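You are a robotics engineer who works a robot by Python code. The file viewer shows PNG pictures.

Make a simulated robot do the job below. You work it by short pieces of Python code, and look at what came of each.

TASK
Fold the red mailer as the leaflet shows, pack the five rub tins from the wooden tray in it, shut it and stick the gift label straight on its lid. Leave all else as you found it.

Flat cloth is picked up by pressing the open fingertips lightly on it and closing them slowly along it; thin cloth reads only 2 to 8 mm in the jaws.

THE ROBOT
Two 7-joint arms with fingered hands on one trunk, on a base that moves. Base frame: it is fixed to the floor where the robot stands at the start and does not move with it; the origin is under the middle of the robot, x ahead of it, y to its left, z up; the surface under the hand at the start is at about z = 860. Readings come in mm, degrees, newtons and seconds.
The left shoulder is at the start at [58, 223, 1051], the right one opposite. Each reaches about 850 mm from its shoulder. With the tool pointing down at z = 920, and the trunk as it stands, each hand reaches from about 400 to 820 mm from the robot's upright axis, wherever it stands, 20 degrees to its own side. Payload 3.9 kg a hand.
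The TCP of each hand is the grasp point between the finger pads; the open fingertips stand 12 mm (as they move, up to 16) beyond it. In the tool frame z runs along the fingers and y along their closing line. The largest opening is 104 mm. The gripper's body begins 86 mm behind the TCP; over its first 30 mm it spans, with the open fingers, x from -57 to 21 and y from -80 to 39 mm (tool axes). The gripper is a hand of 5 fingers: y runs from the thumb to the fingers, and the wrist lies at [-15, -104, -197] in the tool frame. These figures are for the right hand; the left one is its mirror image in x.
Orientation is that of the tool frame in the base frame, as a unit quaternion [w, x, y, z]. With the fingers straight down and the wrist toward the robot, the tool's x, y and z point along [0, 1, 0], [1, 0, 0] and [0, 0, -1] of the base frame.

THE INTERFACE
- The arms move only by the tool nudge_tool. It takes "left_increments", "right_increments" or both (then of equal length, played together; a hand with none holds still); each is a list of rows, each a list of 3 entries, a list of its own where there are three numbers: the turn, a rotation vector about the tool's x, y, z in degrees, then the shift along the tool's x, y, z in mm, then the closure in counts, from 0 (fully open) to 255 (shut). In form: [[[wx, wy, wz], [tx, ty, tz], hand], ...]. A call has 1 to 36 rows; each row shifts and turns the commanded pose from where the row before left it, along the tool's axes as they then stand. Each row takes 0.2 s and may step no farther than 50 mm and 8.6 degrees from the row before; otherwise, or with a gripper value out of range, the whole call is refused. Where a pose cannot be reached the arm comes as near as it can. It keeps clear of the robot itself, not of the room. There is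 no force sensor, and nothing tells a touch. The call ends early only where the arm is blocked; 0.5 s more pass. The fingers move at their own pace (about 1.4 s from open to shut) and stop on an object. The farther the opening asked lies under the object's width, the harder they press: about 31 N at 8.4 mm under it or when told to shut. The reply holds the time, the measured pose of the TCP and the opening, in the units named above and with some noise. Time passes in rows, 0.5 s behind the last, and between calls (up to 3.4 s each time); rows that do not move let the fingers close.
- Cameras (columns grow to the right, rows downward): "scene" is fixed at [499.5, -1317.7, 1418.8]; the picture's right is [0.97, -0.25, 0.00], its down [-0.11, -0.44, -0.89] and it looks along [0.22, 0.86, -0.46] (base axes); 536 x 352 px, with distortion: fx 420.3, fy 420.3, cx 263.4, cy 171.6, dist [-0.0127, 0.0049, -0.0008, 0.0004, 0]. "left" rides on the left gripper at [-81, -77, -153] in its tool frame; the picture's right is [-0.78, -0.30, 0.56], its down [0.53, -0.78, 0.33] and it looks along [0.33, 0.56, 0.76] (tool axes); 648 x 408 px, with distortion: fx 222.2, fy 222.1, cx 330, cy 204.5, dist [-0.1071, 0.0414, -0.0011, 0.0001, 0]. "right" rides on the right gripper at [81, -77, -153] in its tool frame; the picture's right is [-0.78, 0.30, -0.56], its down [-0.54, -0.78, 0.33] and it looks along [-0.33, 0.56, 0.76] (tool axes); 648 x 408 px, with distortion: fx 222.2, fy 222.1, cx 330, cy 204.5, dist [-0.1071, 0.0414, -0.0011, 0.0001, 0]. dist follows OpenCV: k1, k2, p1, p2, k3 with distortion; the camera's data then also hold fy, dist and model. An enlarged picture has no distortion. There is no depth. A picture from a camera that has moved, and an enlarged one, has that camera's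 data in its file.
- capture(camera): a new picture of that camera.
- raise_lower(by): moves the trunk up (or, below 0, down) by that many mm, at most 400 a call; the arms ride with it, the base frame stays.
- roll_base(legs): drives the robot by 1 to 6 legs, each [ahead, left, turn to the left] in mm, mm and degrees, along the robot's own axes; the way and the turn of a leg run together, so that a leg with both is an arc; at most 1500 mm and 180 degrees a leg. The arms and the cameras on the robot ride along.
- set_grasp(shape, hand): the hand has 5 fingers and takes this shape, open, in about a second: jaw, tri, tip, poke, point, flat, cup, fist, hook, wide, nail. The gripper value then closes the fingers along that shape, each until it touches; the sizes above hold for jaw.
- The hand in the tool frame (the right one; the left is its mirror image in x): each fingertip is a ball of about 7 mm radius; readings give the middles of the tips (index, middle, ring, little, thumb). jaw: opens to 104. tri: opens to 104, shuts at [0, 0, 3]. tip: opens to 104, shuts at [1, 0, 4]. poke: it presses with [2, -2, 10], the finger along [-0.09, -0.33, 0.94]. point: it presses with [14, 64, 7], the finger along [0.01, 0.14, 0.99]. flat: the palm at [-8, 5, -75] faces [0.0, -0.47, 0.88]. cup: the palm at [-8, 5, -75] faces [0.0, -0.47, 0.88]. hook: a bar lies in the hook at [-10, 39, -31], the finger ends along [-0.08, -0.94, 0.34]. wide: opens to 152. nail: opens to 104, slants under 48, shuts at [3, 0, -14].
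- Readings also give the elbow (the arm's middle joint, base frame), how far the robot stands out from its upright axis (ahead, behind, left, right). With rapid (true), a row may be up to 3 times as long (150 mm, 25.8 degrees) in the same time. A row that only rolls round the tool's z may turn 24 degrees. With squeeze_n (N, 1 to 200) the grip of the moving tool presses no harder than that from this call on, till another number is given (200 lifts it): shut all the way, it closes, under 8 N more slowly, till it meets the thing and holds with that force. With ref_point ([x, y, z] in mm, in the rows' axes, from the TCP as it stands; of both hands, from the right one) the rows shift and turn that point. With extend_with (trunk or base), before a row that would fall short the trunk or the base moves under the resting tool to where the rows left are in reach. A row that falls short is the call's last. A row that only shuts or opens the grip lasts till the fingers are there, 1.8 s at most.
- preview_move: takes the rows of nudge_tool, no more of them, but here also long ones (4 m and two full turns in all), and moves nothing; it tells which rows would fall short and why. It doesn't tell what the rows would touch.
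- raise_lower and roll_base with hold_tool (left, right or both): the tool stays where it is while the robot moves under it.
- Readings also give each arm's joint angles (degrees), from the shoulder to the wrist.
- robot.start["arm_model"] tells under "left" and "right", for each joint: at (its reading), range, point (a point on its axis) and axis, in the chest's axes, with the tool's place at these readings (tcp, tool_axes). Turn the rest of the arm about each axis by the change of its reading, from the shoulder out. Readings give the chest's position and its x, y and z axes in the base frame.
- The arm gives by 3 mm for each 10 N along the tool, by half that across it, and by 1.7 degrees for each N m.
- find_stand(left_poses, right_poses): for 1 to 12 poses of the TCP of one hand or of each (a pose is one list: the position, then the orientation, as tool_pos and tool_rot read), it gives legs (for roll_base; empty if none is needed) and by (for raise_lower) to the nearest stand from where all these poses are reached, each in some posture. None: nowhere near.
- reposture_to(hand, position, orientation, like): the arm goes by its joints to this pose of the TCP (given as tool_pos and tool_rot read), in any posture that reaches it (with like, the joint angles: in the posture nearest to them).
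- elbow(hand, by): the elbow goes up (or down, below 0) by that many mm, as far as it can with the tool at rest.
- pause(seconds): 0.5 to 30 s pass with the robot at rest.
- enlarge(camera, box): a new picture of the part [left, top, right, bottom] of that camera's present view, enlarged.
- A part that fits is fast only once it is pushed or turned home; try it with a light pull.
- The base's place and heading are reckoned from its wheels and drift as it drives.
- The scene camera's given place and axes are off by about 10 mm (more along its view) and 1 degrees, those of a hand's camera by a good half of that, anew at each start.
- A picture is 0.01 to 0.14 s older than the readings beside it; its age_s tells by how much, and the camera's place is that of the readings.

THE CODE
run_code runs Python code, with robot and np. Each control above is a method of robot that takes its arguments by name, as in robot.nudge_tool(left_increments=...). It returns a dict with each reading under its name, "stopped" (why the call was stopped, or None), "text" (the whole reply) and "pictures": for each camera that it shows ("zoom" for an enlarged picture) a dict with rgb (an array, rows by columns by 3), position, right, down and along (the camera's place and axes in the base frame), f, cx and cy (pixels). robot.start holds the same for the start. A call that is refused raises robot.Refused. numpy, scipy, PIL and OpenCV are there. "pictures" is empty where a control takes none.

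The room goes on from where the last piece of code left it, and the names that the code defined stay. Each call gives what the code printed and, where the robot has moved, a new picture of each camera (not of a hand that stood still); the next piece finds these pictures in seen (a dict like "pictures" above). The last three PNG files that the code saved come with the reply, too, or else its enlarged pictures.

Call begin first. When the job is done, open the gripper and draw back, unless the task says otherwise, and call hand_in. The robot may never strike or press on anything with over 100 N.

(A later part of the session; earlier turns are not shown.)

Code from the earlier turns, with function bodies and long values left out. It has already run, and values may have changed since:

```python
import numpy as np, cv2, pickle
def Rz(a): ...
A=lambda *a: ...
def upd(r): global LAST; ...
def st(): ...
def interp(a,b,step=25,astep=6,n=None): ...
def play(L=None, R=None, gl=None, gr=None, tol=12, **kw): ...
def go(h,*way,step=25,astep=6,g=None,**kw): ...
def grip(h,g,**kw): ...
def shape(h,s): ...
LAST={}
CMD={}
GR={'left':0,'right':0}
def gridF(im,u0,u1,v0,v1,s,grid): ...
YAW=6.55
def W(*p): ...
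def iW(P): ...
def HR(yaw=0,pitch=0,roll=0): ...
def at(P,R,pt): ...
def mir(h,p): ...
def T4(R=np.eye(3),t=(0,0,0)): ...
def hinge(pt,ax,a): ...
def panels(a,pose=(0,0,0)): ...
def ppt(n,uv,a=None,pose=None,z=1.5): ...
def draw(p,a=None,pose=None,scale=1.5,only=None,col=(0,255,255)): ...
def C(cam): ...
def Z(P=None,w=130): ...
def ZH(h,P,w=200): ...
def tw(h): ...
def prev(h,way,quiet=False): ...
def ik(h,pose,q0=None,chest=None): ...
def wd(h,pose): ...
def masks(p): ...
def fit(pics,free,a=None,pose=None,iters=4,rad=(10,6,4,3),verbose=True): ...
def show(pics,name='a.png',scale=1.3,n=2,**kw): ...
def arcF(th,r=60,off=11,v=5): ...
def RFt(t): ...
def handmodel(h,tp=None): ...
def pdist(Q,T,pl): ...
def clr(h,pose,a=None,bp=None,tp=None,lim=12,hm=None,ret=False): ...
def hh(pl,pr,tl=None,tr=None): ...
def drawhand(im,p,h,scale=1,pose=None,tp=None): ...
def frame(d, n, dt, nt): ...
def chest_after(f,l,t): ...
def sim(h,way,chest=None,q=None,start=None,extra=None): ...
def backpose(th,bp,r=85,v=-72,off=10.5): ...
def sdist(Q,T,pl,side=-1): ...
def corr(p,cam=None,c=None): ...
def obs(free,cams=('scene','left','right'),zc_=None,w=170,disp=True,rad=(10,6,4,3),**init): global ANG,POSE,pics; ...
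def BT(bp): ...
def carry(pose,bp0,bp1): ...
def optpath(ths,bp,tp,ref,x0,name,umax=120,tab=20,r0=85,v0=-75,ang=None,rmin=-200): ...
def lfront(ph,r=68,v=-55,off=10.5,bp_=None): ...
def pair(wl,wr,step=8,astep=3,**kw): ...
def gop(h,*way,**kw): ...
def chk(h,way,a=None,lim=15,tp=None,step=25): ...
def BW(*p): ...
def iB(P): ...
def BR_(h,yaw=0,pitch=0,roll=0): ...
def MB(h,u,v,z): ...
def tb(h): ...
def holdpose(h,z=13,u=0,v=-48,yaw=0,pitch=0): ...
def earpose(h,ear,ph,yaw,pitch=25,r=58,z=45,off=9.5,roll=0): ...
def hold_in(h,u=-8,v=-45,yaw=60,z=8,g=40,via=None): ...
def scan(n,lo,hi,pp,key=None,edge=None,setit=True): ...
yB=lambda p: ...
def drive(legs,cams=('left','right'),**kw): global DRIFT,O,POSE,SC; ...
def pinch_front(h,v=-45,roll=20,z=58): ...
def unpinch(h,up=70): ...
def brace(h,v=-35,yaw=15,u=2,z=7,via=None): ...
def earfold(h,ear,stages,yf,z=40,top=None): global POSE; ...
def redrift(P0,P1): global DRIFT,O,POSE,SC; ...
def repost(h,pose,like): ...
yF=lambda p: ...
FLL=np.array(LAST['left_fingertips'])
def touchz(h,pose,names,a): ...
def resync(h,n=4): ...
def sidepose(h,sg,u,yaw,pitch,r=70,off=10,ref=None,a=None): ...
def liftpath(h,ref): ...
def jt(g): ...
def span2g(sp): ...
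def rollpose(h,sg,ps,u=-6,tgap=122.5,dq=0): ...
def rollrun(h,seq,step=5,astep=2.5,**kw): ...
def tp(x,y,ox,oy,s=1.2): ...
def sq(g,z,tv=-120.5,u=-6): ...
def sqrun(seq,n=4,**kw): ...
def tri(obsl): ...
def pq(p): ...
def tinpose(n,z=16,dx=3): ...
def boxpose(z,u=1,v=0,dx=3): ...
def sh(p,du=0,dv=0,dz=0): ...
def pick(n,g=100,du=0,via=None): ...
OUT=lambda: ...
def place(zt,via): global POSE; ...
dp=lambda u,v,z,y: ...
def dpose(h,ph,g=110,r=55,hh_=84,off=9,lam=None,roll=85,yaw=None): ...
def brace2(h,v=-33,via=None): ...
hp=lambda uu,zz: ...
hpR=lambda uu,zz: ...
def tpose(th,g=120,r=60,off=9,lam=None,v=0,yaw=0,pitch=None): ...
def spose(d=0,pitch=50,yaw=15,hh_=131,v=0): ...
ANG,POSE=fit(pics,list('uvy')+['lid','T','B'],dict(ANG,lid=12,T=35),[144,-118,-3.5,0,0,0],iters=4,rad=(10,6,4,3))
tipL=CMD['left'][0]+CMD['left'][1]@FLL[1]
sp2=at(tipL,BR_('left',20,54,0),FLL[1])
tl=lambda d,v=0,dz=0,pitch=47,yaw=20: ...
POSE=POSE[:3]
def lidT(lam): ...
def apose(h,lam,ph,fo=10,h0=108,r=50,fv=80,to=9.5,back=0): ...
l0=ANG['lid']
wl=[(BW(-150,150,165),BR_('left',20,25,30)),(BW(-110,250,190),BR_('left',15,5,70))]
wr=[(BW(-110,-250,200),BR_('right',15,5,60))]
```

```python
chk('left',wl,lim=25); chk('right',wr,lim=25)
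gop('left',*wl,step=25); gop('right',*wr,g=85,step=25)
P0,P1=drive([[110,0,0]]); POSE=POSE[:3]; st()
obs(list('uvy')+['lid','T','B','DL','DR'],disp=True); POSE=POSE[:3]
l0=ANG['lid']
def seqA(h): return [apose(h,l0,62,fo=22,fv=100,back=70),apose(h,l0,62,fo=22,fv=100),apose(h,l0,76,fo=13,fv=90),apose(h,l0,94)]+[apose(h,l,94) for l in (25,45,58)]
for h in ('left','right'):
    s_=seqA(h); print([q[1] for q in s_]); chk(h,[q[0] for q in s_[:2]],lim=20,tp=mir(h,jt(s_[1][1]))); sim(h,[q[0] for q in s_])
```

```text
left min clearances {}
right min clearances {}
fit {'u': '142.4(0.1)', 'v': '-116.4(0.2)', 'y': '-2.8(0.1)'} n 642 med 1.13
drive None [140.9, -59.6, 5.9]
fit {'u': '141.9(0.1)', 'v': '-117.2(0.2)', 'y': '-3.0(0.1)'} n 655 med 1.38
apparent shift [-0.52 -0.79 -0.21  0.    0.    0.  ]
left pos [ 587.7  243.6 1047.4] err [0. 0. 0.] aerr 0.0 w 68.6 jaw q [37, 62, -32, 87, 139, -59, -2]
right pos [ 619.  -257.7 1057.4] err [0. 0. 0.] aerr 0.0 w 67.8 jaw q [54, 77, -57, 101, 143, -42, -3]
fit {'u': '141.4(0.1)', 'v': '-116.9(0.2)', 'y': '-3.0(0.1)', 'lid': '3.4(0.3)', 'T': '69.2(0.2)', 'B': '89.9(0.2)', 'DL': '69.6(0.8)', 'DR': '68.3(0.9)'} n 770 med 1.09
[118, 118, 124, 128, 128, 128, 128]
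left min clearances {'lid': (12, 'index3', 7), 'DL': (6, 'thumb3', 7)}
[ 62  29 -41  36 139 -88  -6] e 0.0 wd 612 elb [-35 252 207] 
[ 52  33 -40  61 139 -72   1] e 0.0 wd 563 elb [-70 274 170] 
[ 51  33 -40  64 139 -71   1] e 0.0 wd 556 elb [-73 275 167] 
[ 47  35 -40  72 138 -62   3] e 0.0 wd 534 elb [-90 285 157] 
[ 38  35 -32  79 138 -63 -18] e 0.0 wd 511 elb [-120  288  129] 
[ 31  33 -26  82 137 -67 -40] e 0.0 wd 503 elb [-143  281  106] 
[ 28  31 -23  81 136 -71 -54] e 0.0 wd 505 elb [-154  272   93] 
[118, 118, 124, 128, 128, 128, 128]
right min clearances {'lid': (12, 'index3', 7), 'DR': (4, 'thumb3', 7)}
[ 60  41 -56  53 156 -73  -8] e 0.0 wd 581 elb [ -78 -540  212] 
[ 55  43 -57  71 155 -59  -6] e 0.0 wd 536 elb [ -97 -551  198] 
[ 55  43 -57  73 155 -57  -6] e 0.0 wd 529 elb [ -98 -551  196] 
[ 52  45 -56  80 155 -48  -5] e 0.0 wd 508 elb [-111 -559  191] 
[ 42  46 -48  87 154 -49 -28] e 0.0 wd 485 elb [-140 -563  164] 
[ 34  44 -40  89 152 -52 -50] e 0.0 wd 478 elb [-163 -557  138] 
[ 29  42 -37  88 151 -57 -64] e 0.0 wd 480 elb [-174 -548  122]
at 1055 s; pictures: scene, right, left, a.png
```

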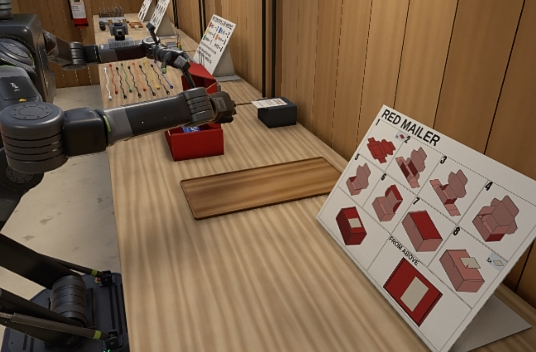

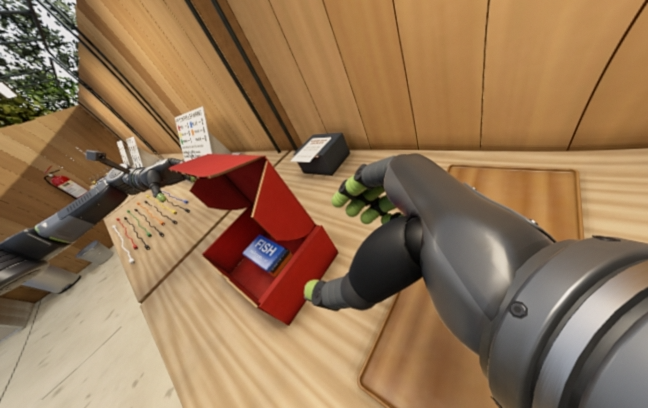

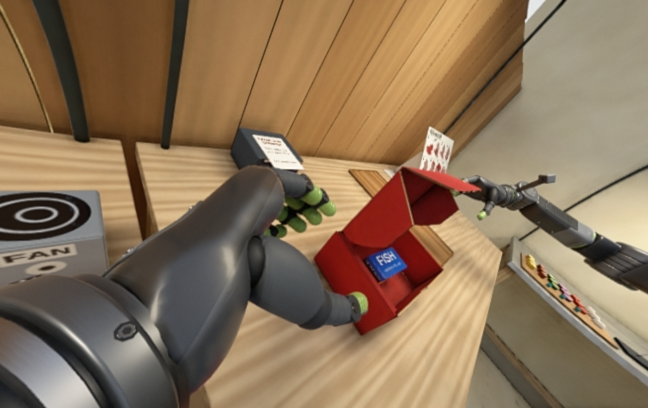

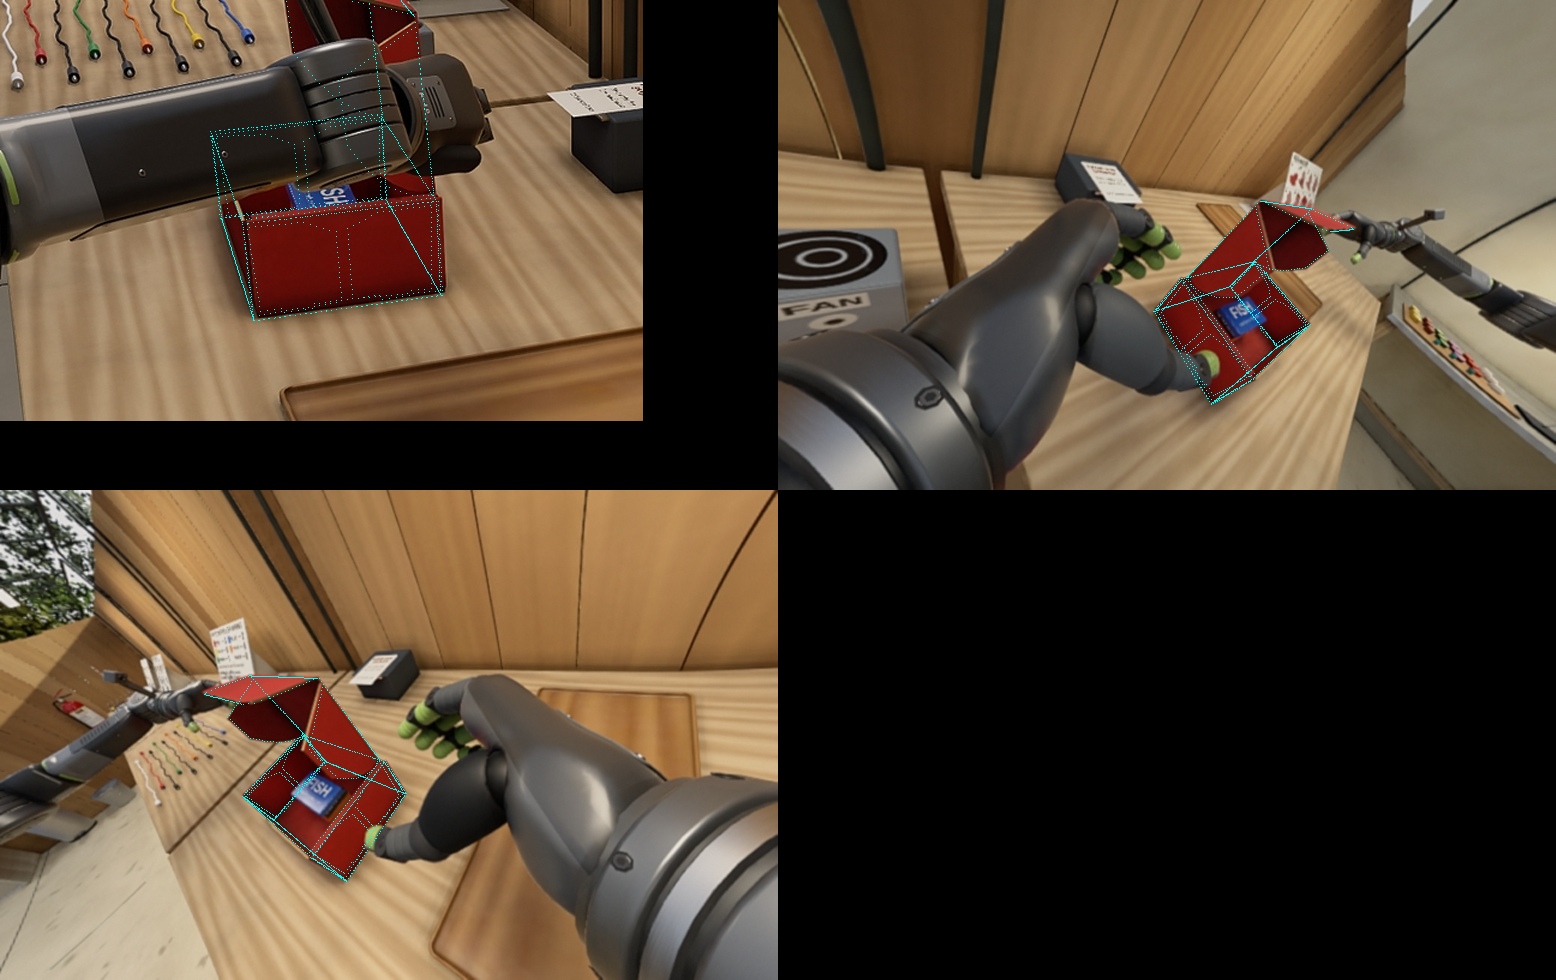

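```python
POSE=(142.3,-117.2,-2.9); ANG.update(B=89.5,lid=4.5,DL=71,DR=71,T=68); l0=4.5
upd(robot.elbow(hand='left',by=50))
def bs(p,du=0,dv=0,dz=0): return (p[0]+BW(du,dv,dz)-BW(0,0,0),p[1])
A0={h:apose(h,l0,60,fo=23,fv=100) for h in ('left','right')}
wl=[bs(A0['left'][0],-12,75),bs(A0['left'][0],0,30),A0['left'][0]]; wr=[bs(A0['right'][0],-12,-75),bs(A0['right'][0],0,-30),A0['right'][0]]
g=A0['left'][1]
chk('left',wl,lim=20,tp=mir('left',jt(g))); chk('right',wr,lim=20,tp=jt(g))
print(prev('left',wl),prev('right',wr))
grip('left',g); grip('right',g)
pair(wl[:1],wr[:1],step=20,astep=5); pair(wl[1:],wr[1:],step=10); tb('left'); tb('right'); st()
obs(list('uvy')+['lid'],disp=True); POSE=POSE[:3]
```

```text
left min clearances {'lid': (13, 'index3', 7), 'DL': (8, 'thumb3', 7)}
right min clearances {'lid': (13, 'index3', 7), 'DR': (8, 'thumb3', 7)}
every row is in reach
every row is in reach
True True
left tips B [[90.0, 99.0, 199.0], [91.0, 98.0, 181.0], [95.0, 101.0, 165.0], [104.0, 112.0, 150.0], [31.0, 134.0, 189.0]] err [-1.7 -1.  -1.4] aerr 0.3
right tips B [[91.0, -100.0, 200.0], [94.0, -101.0, 182.0], [98.0, -101.0, 166.0], [106.0, -111.0, 151.0], [32.0, -136.0, 189.0]] err [ 0.2 -0.1 -0.4] aerr 0.3
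left pos [ 655.3  112.1 1048.4] err [-1.6  -1.1  -1.39] aerr 0.3 w 55.5 jaw q [53, 33, -42, 61, 140, -73, 0]
right pos [ 672.5 -127.4 1049.4] err [ 0.25 -0.11 -0.39] aerr 0.3 w 55.9 jaw q [47, 37, -38, 70, 139, -66, 2]
fit {'u': '139.7(0.1)', 'v': '-116.1(0.2)', 'y': '-3.6(0.1)', 'lid': '3.7(0.1)'} n 589 med 0.97
at 1063 s; pictures: scene, right, left, a.png
```

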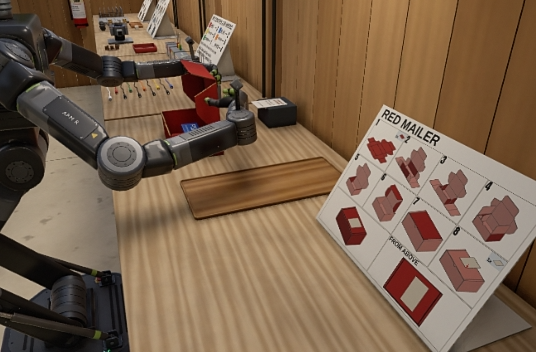

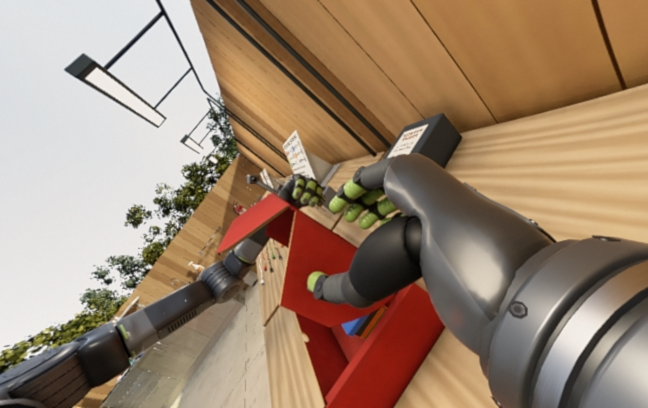

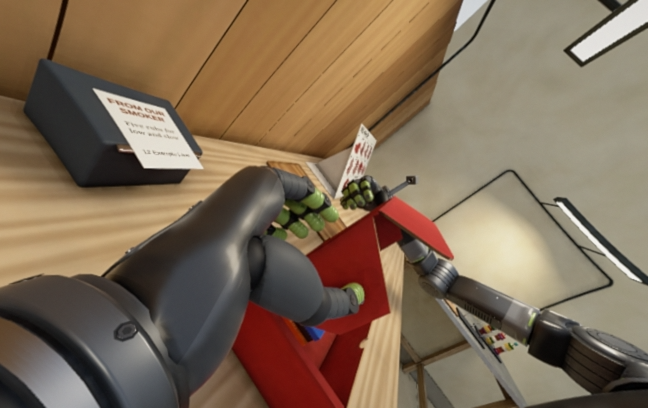

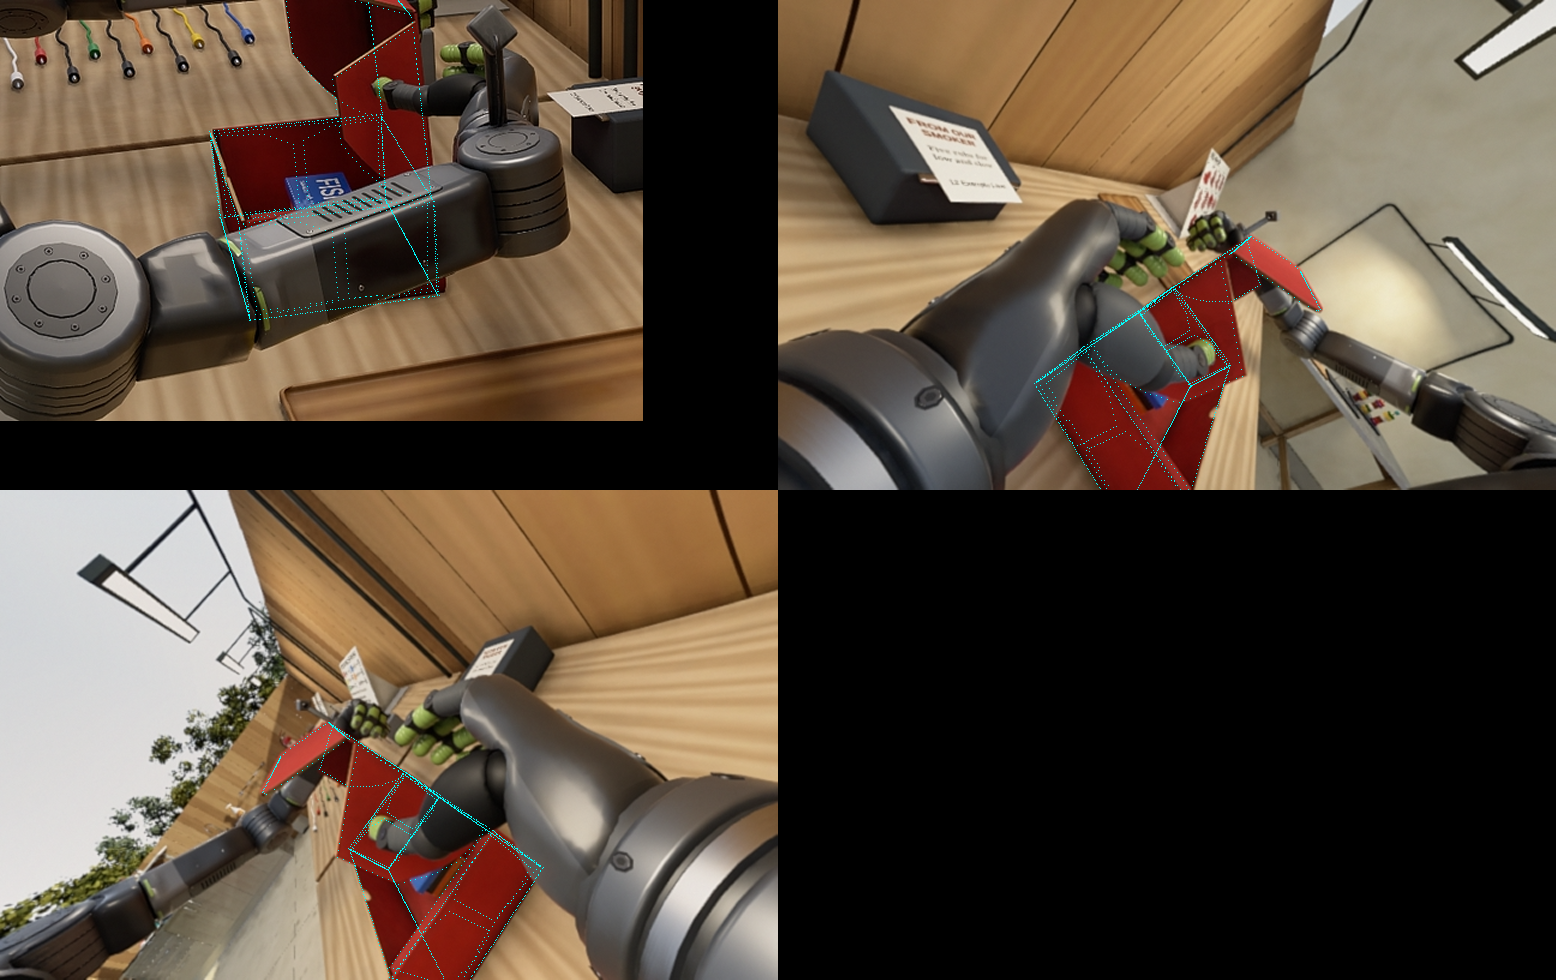

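```python
POSE=(141.2,-116.8,-3.2); ANG.update(lid=4.2); l0=4.2
def arun(seq,step=5,astep=2.5):
    L=[];R=[];GL=[];GRr=[];cl,cr=CMD['left'],CMD['right'];g0=GR['left']
    for args,kw in seq:
        a,g,_=apose('left',*args,**kw); b,_,_=apose('right',*args,**kw)
        n=max(len(interp(cl,a,step,astep)),len(interp(cr,b,step,astep)))
        L+=interp(cl,a,n=n);R+=interp(cr,b,n=n);cl,cr=a,b
        GL+=[int(round(g0+(g-g0)*(k+1)/n)) for k in range(n)]; g0=g
    return play(L=L,R=R,gl=GL,gr=GL)
arun([((l0,76),dict(fo=13,fv=90)),((l0,96),dict(to=8.5))]); tb('left'); tb('right')
arun([((11,96),dict(to=8.5,h0=107)),((18,96),dict(to=8.5,h0=106))]); tb('left'); tb('right')
ANG.update(DL=94,DR=94)
obs(list('uvy')+['lid'],disp=True,lid=17); POSE=POSE[:3]
```

```text
left tips B [[79.0, 78.0, 199.0], [79.0, 78.0, 181.0], [83.0, 81.0, 166.0], [90.0, 91.0, 151.0], [19.0, 105.0, 190.0]] err [-1.2 -1.3  0.4] aerr 0.2
right tips B [[79.0, -80.0, 200.0], [81.0, -81.0, 183.0], [84.0, -84.0, 166.0], [91.0, -94.0, 153.0], [18.0, -108.0, 190.0]] err [-0.  -1.1  1. ] aerr 0.4
left tips B [[50.0, 79.0, 194.0], [55.0, 79.0, 177.0], [62.0, 82.0, 163.0], [72.0, 92.0, 150.0], [-7.0, 106.0, 170.0]] err [-3.  -0.3 -0.2] aerr 0.4
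right tips B [[53.0, -79.0, 194.0], [59.0, -79.0, 178.0], [66.0, -83.0, 162.0], [76.0, -93.0, 151.0], [-2.0, -106.0, 169.0]] err [0.8 0.1 0.1] aerr 0.4
fit {'u': '141.7(0.2)', 'v': '-115.5(0.3)', 'y': '-3.5(0.1)', 'lid': '18.1(0.1)'} n 463 med 1.09
at 1068 s; pictures: scene, right, left, a.png
```

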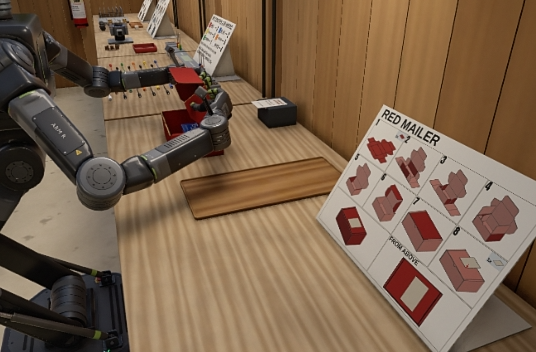

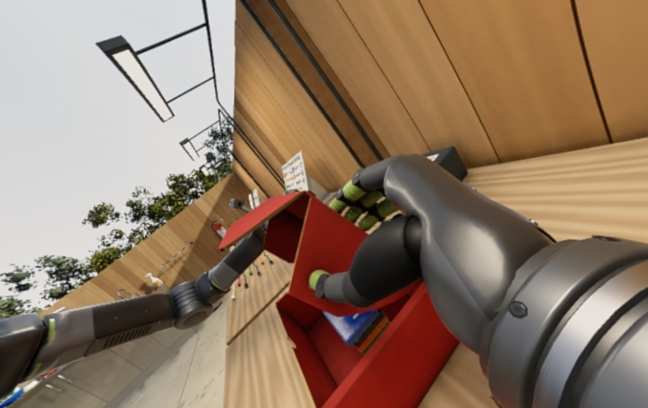

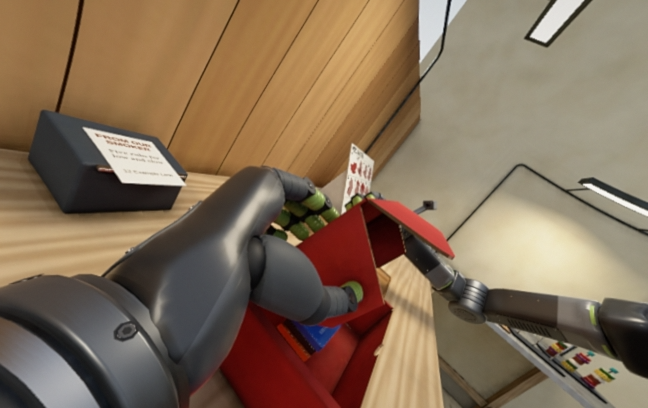

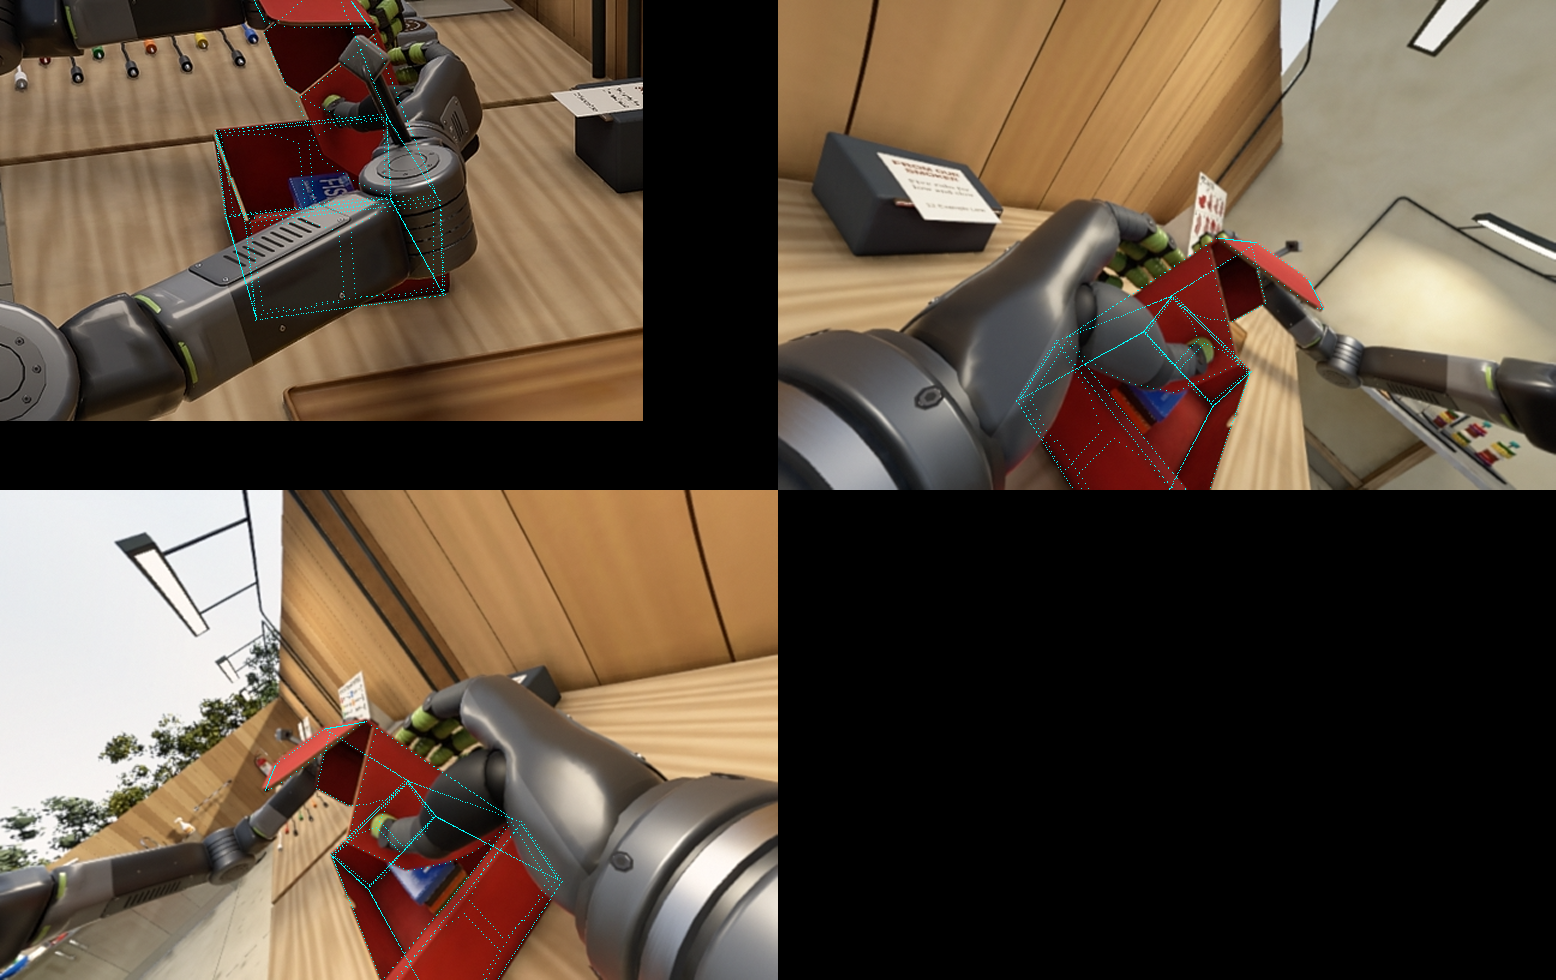

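```python
el=lambda: print('elbows',np.round(iW(A(LAST['left_elbow']))),np.round(iW(A(LAST['right_elbow']))))
el()
upd(robot.elbow(hand='right',by=60)); upd(robot.elbow(hand='left',by=50)); el()
POSE=(141.5,-116.2,-3.3)
arun([((27,96),dict(to=8.5,h0=105)),((36,96),dict(to=8.5,h0=105))]); tb('left'); tb('right'); el()
obs(list('uvy')+['lid'],disp=True,lid=35); POSE=POSE[:3]
```

```text
elbows [-116.  293.  136.] [-150. -534.  125.]
elbows [-107.  324.  179.] [-134. -571.  182.]
left tips B [[18.0, 79.0, 179.0], [28.0, 79.0, 167.0], [39.0, 81.0, 154.0], [53.0, 91.0, 145.0], [-27.0, 105.0, 141.0]] err [-2.4 -1.1 -0.2] aerr 0.4
right tips B [[21.0, -79.0, 183.0], [31.0, -78.0, 169.0], [43.0, -83.0, 155.0], [55.0, -93.0, 148.0], [-25.0, -106.0, 142.0]] err [-0.1  0.4  1.5] aerr 0.3
elbows [-135.  301.  131.] [-166. -544.  127.]
fit {'u': '137.9(0.1)', 'v': '-116.9(0.2)', 'y': '-2.2(0.1)', 'lid': '33.4(0.1)'} n 517 med 0.93
at 1072 s; pictures: scene, right, left, a.png
```

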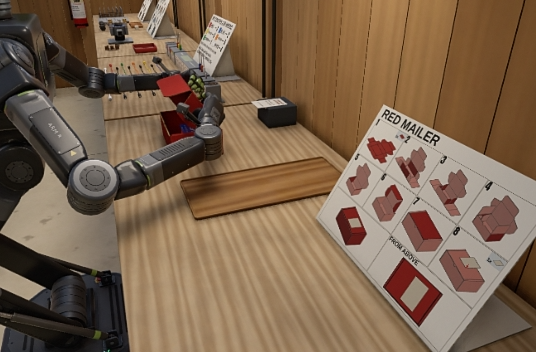

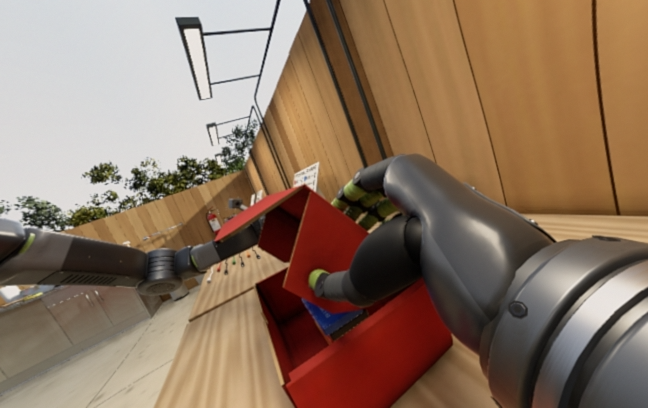

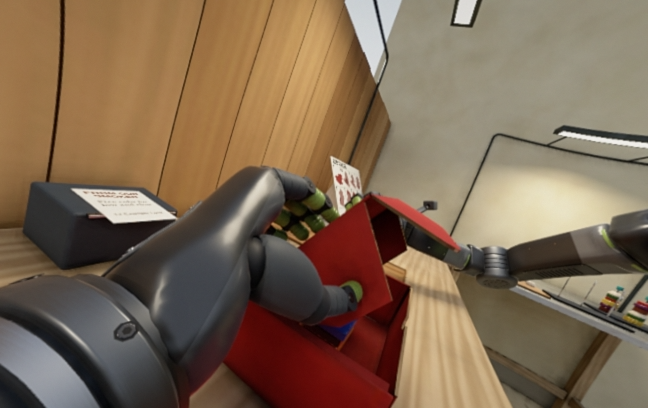

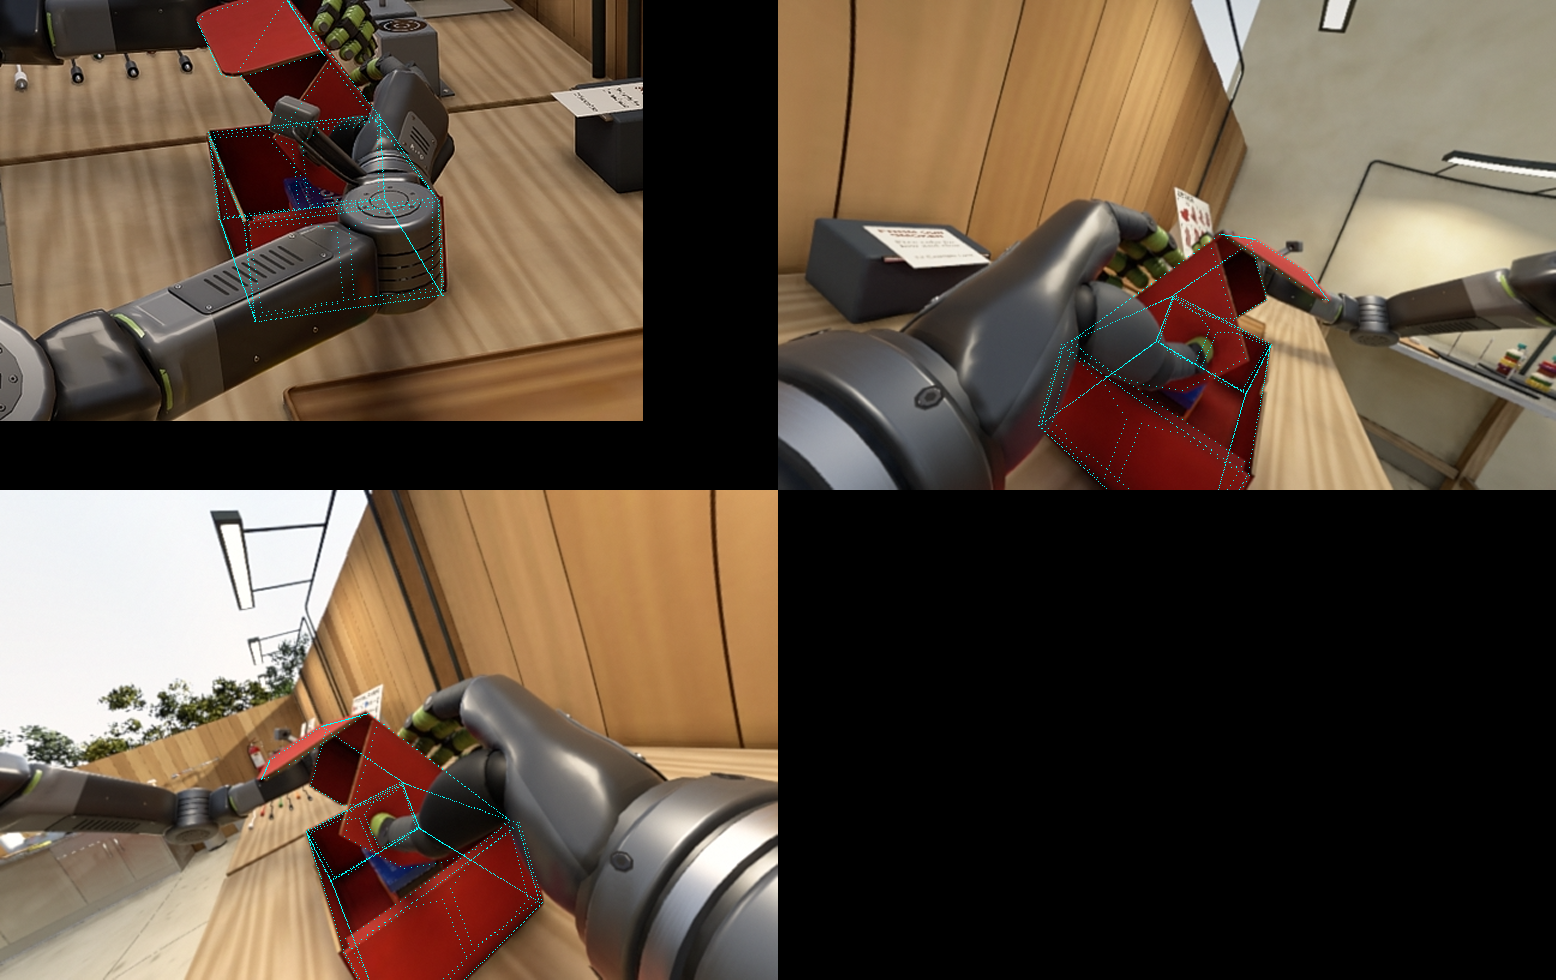

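```python
POSE=(139.3,-116.6,-2.6)
arun([((46,95),dict(to=8.5,h0=107)),((57,95),dict(to=8.5,h0=109))]); tb('left'); tb('right'); el()
obs(list('uvy')+['lid'],disp=True,lid=55); POSE=POSE[:3]
```

```text
left tips B [[-14.0, 78.0, 158.0], [-1.0, 80.0, 148.0], [14.0, 82.0, 140.0], [31.0, 92.0, 137.0], [-43.0, 106.0, 103.0]] err [-1.6 -0.8  1.1] aerr 0.2
right tips B [[-13.0, -81.0, 158.0], [1.0, -81.0, 147.0], [17.0, -85.0, 140.0], [32.0, -95.0, 137.0], [-42.0, -108.0, 103.0]] err [ 0.2 -1.3  1.1] aerr 0.0
elbows [-161.  287.   96.] [-185. -522.   95.]
fit {'u': '133.3(0.1)', 'v': '-116.8(0.3)', 'y': '-0.9(0.1)', 'lid': '53.9(0.1)'} n 523 med 1.09
at 1076 s; pictures: scene, right, left, a.png
```

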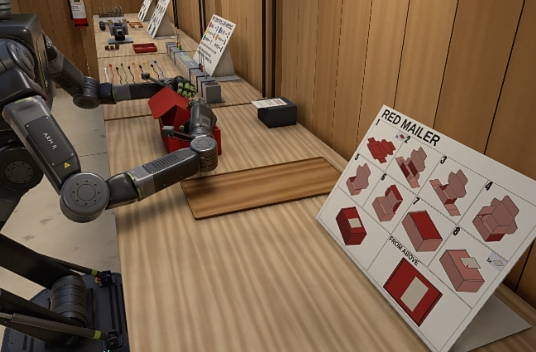

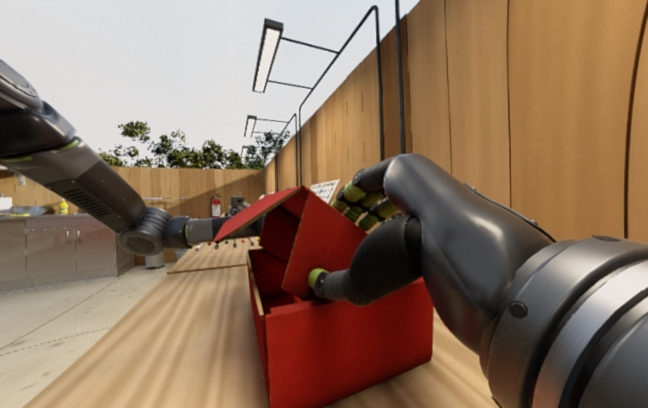

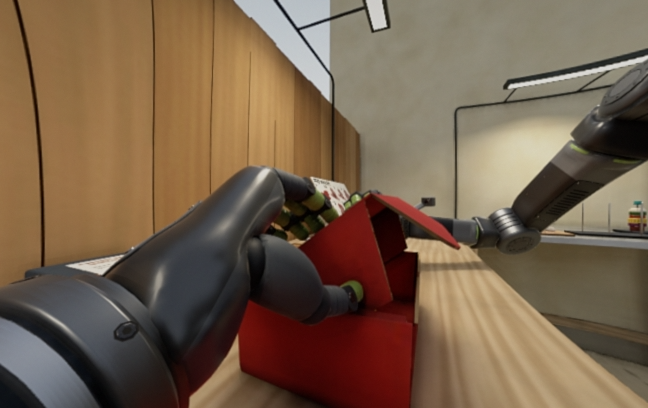

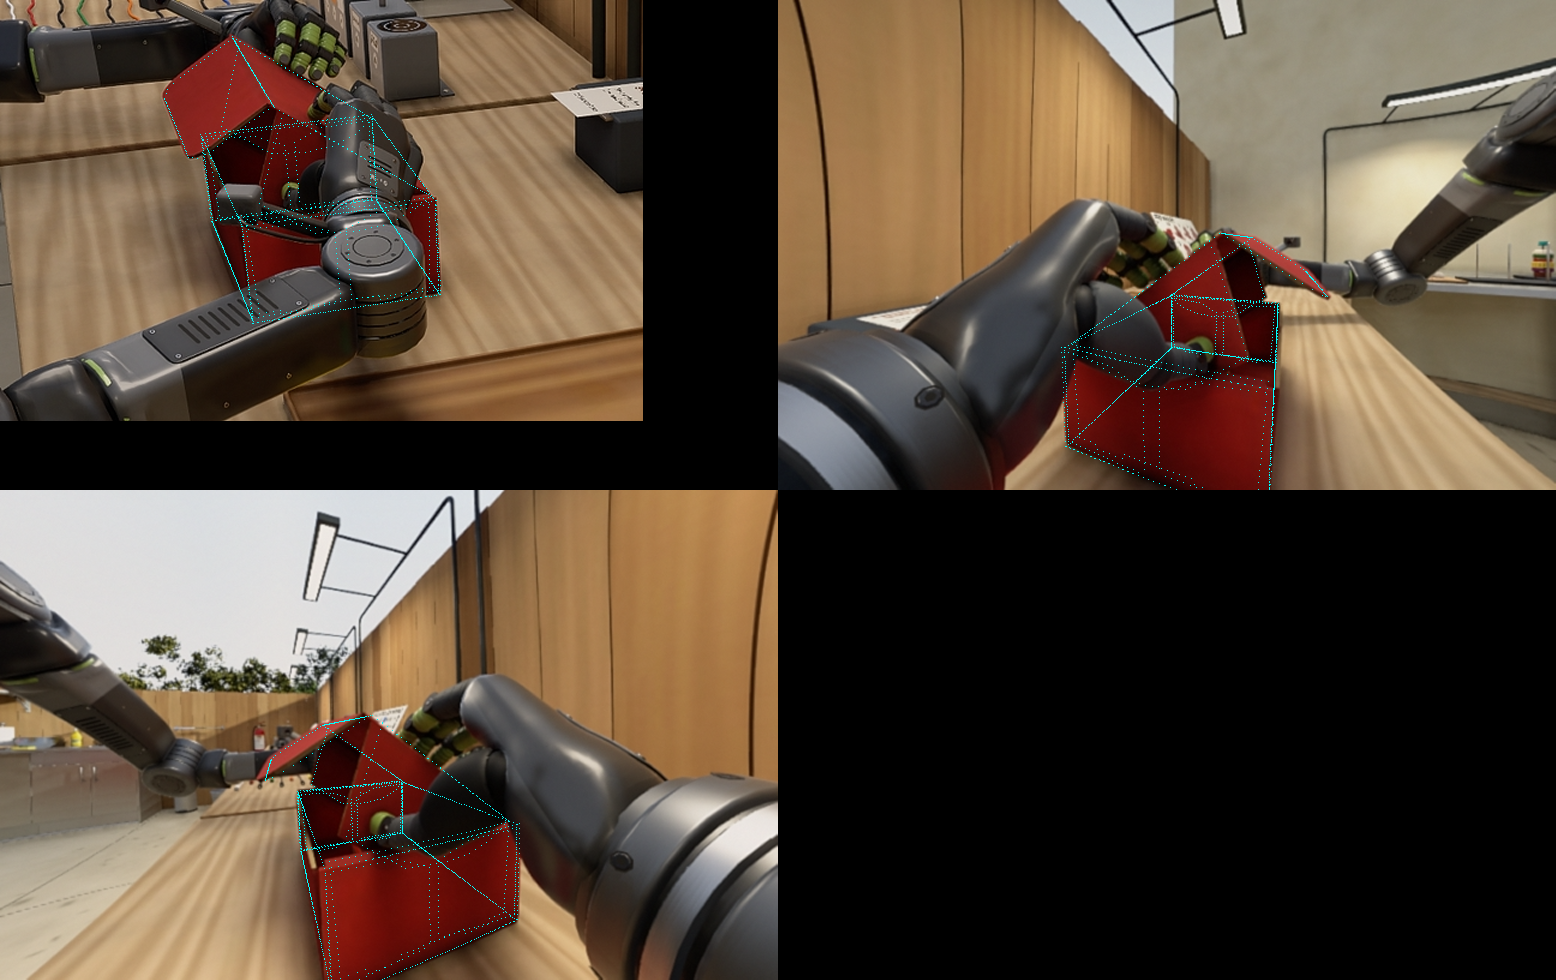

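```python
POSE=(135.5,-116.8,-1.3)
arun([((55,78),dict(to=10,h0=112,fv=86,r=48))]); upd(robot.pause(seconds=8))
arun([((47,74),dict(to=10,h0=112,fv=88,r=48)),((39,72),dict(to=10,h0=112,fv=90,r=48))])
ANG.update(DL=90,DR=90)
obs(list('uvy')+['lid','T'],disp=True,lid=48); POSE=POSE[:3]
```

```text
fit {'u': '127.7(0.1)', 'v': '-117.9(0.2)', 'y': '-1.5(0.1)', 'lid': '46.7(0.1)', 'T': '68.9(0.2)'} n 522 med 0.97
at 1087 s; pictures: scene, right, left, a.png
```

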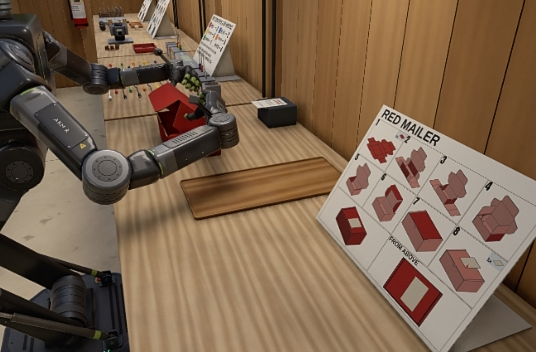

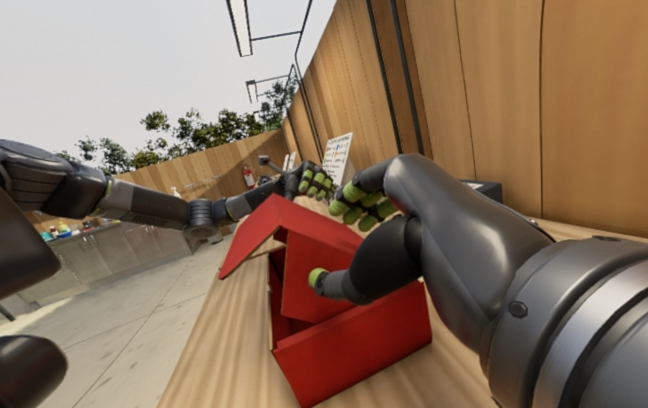

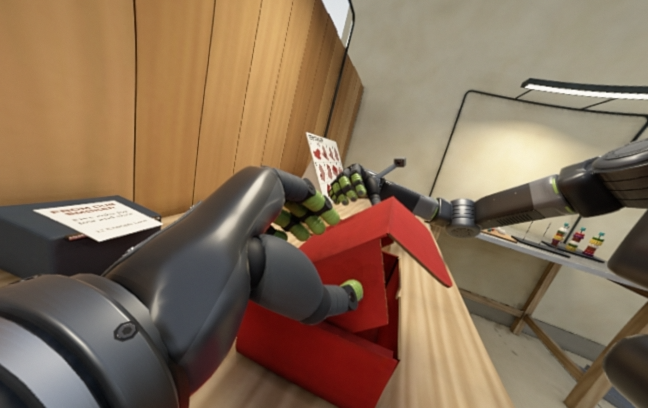

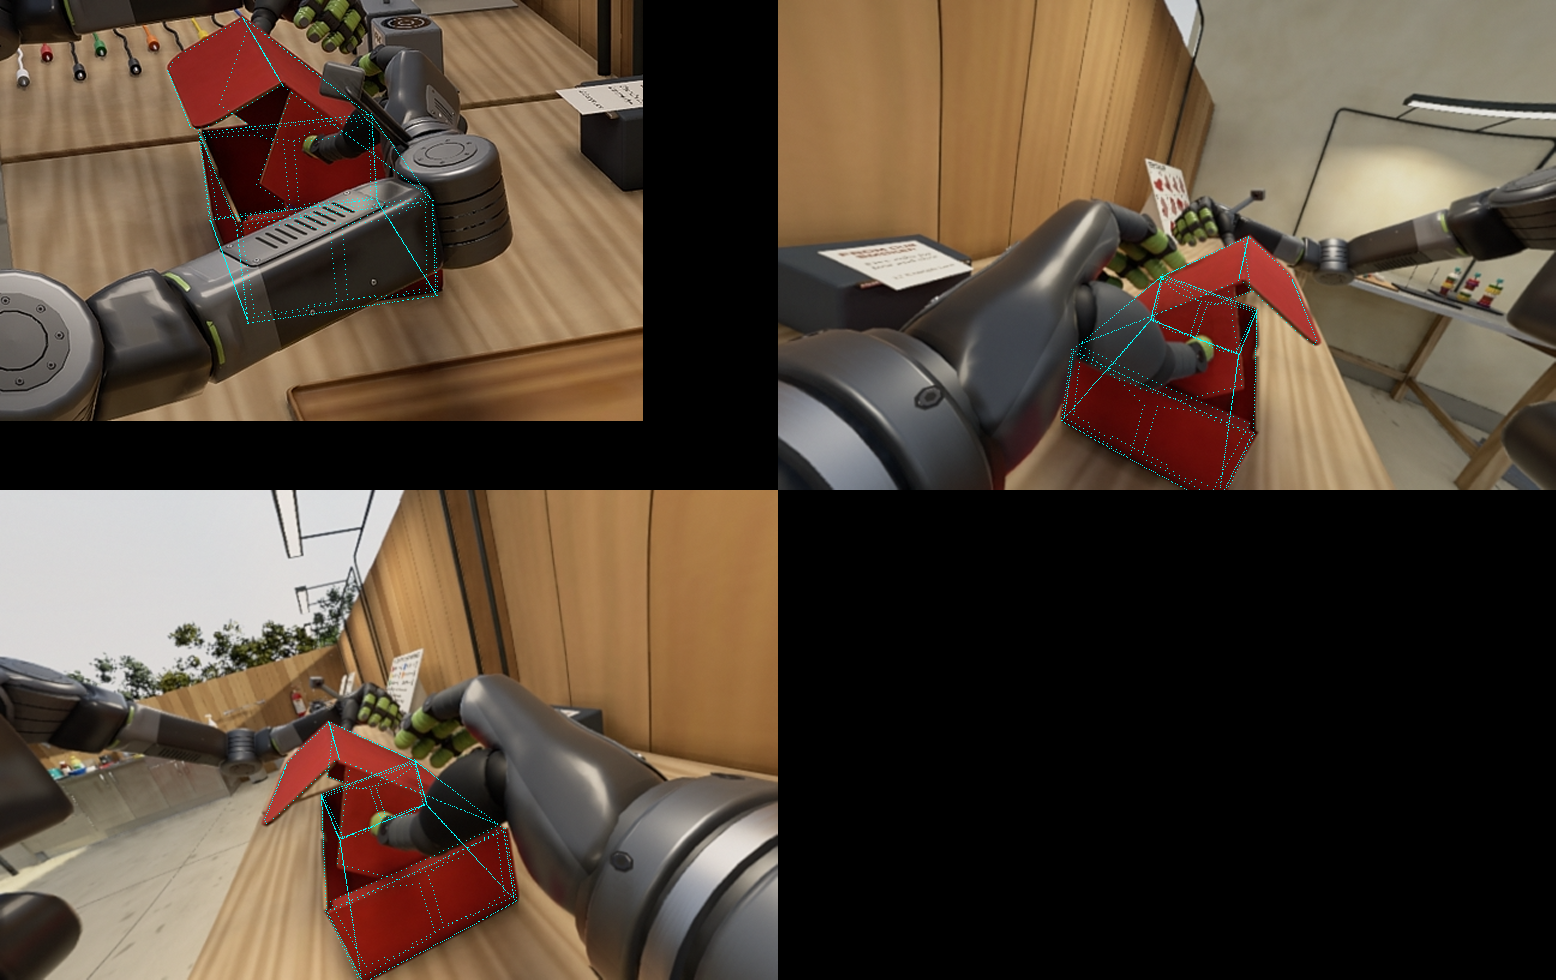

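```python
pair([bs(CMD['left'],10,70,25)],[bs(CMD['right'],10,-70,25)],step=12)
def bstop(d=0,z=58,v=20): return (BW(77+3+15+d,v,z),BR_('left',90,0,0))
wl=[(BW(20,185,215),BR_('left',45,0,45)),(BW(70,130,215),BR_('left',75,0,10)),bstop(18,170,50),bstop(14,80),bstop(12)]
chk('left',wl,lim=25,tp=mir('left',jt(255))); sim('left',wl+[bstop()])
print({k:(round(v[0]),v[1]) for k,v in clr('left',bstop(),tp=mir('left',jt(255)),ret=True).items() if v[0]<30})
def kpose(lam,th,r=48,hf=106,to=8.5,fo=9,v=0):
    a=dict(ANG,lid=lam,T=th)
    Tt=iB(ppt('T',(310+r,v),a,z=1.5-to)); Ff=iB(ppt('lid',(160+hf,v),a,z=1.5-fo))
    d=Ff-Tt; sp=np.hypot(d[0],d[2]); pt=np.degrees(np.arctan2(d[2],d[0])); g=span2g(sp)
    return at(BW(*Tt),BR_('right',0,pt,0),jt(g)[4]*A(0,1,1)),int(round(g)),a,pt
for lam,th,kw in ((47,60,dict(fo=16)),(47,69,{}),(52,90,{}),(56,106,{}),(61,107,{}),(65,106,{})):
    p,g,a,pt=kpose(lam,th,**kw)
    if th<69: a['T']=69
    print(lam,th,g,round(pt),np.round(iB(p[0])),'tip',np.round(iB(ppt('T',(387,0),a,z=0)),1),{k:(round(v[0]),v[1]) for k,v in clr('right',p,a,tp=jt(g),ret=True).items() if v[0]<12},hh(bstop(),p,mir('left',jt(255)),jt(g)))
print('wall top inner',np.round(iB(ppt('F',(-160,0),z=3)),1),ANG['F'])
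wr=[(BW(-20,-185,235),BR_('right',15,0,40)),(BW(-45,-60,250),BR_('right',5,0,5)),bs(kpose(47,60,fo=16)[0],0,0,55),kpose(47,60,fo=16)[0]]
chk('right',wr,lim=20,tp=jt(kpose(47,60,fo=16)[1])); sim('right',wr+[kpose(65,106)[0]])
```

```text
left min clearances {'B': (12, 'index1', 18), 'lid': (12, 'index1', 18)}
[ 66  48 -47  80 118 -83  -2] e 0.0 wd 508 elb [-83 340 251] 
[ 79  32 -55  74 101 -90 -32] e 0.0 wd 529 elb [-16 266 290] 
[ 80  18 -59  60  96 -85 -52] e 0.0 wd 565 elb [ 14 190 284] 
[ 72  15 -62  59  92 -77 -55] e 0.0 wd 568 elb [  7 173 240] 
[ 70  15 -62  59  91 -75 -56] e 0.0 wd 569 elb [  3 173 230] 
[ 69  17 -62  64  91 -75 -54] e 0.0 wd 557 elb [ -1 184 225] 
{'B': (0, 'index1'), 'lid': (0, 'index1'), 'T': (30, 'camera'), 'DL': (29, 'camera')}
47 60 64 -8 [-34.  -0. 179.] tip [-101.2   -0.   156. ] {'lid': (5, 'index3'), 'T': (5, 'thumb3')} (54, 'palm', 'middle2')
47 69 80 -7 [-35.  -0. 172.] tip [-101.2   -0.   156. ] {'lid': (-2, 'index3'), 'T': (-2, 'thumb3')} (55, 'palm', 'middle2')
52 90 101 9 [-39.  -0. 155.] tip [-88.8  -0.  118.5] {'lid': (-1, 'index3'), 'T': (-2, 'thumb3')} (61, 'palm', 'middle2')
56 106 121 21 [-38.   0. 142.] tip [-71.7   0.   96.9] {'lid': (-1, 'index3'), 'T': (-2, 'thumb3')} (66, 'palm', 'middle2')
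61 107 123 27 [-42.   0. 132.] tip [-71.    0.   83.5] {'lid': (-1, 'index3'), 'T': (-2, 'thumb3')} (70, 'palm', 'middle2')
65 106 121 30 [-46.   0. 123.] tip [-71.9   0.   73.4] {'F': (8, 'thumb3'), 'lid': (-1, 'index3'), 'T': (-2, 'thumb3')} (73, 'palm', 'middle2')
wall top inner [-76.    0.   84.5] 89.66513688163496
right min clearances {'lid': (5, 'index3', 17), 'T': (5, 'thumb3', 17)}
[ 58  69 -42 118  98 -58  42] e 0.0 wd 362 elb [-191 -640  278] 
[  88   32  -64  125   64 -104   81] e 0.0 wd 326 elb [ -16 -496  331] 
[  91   16  -69  109   66 -109   84] e 0.0 wd 398 elb [  15 -415  340] 
[  85   18  -74  112   60 -105   86] e 0.0 wd 387 elb [  12 -422  309] 
[  81   15 -103  130   10 -114  107] e 0.0 wd 303 elb [  12 -403  275]
at 1089 s; pictures: scene, right, left
```

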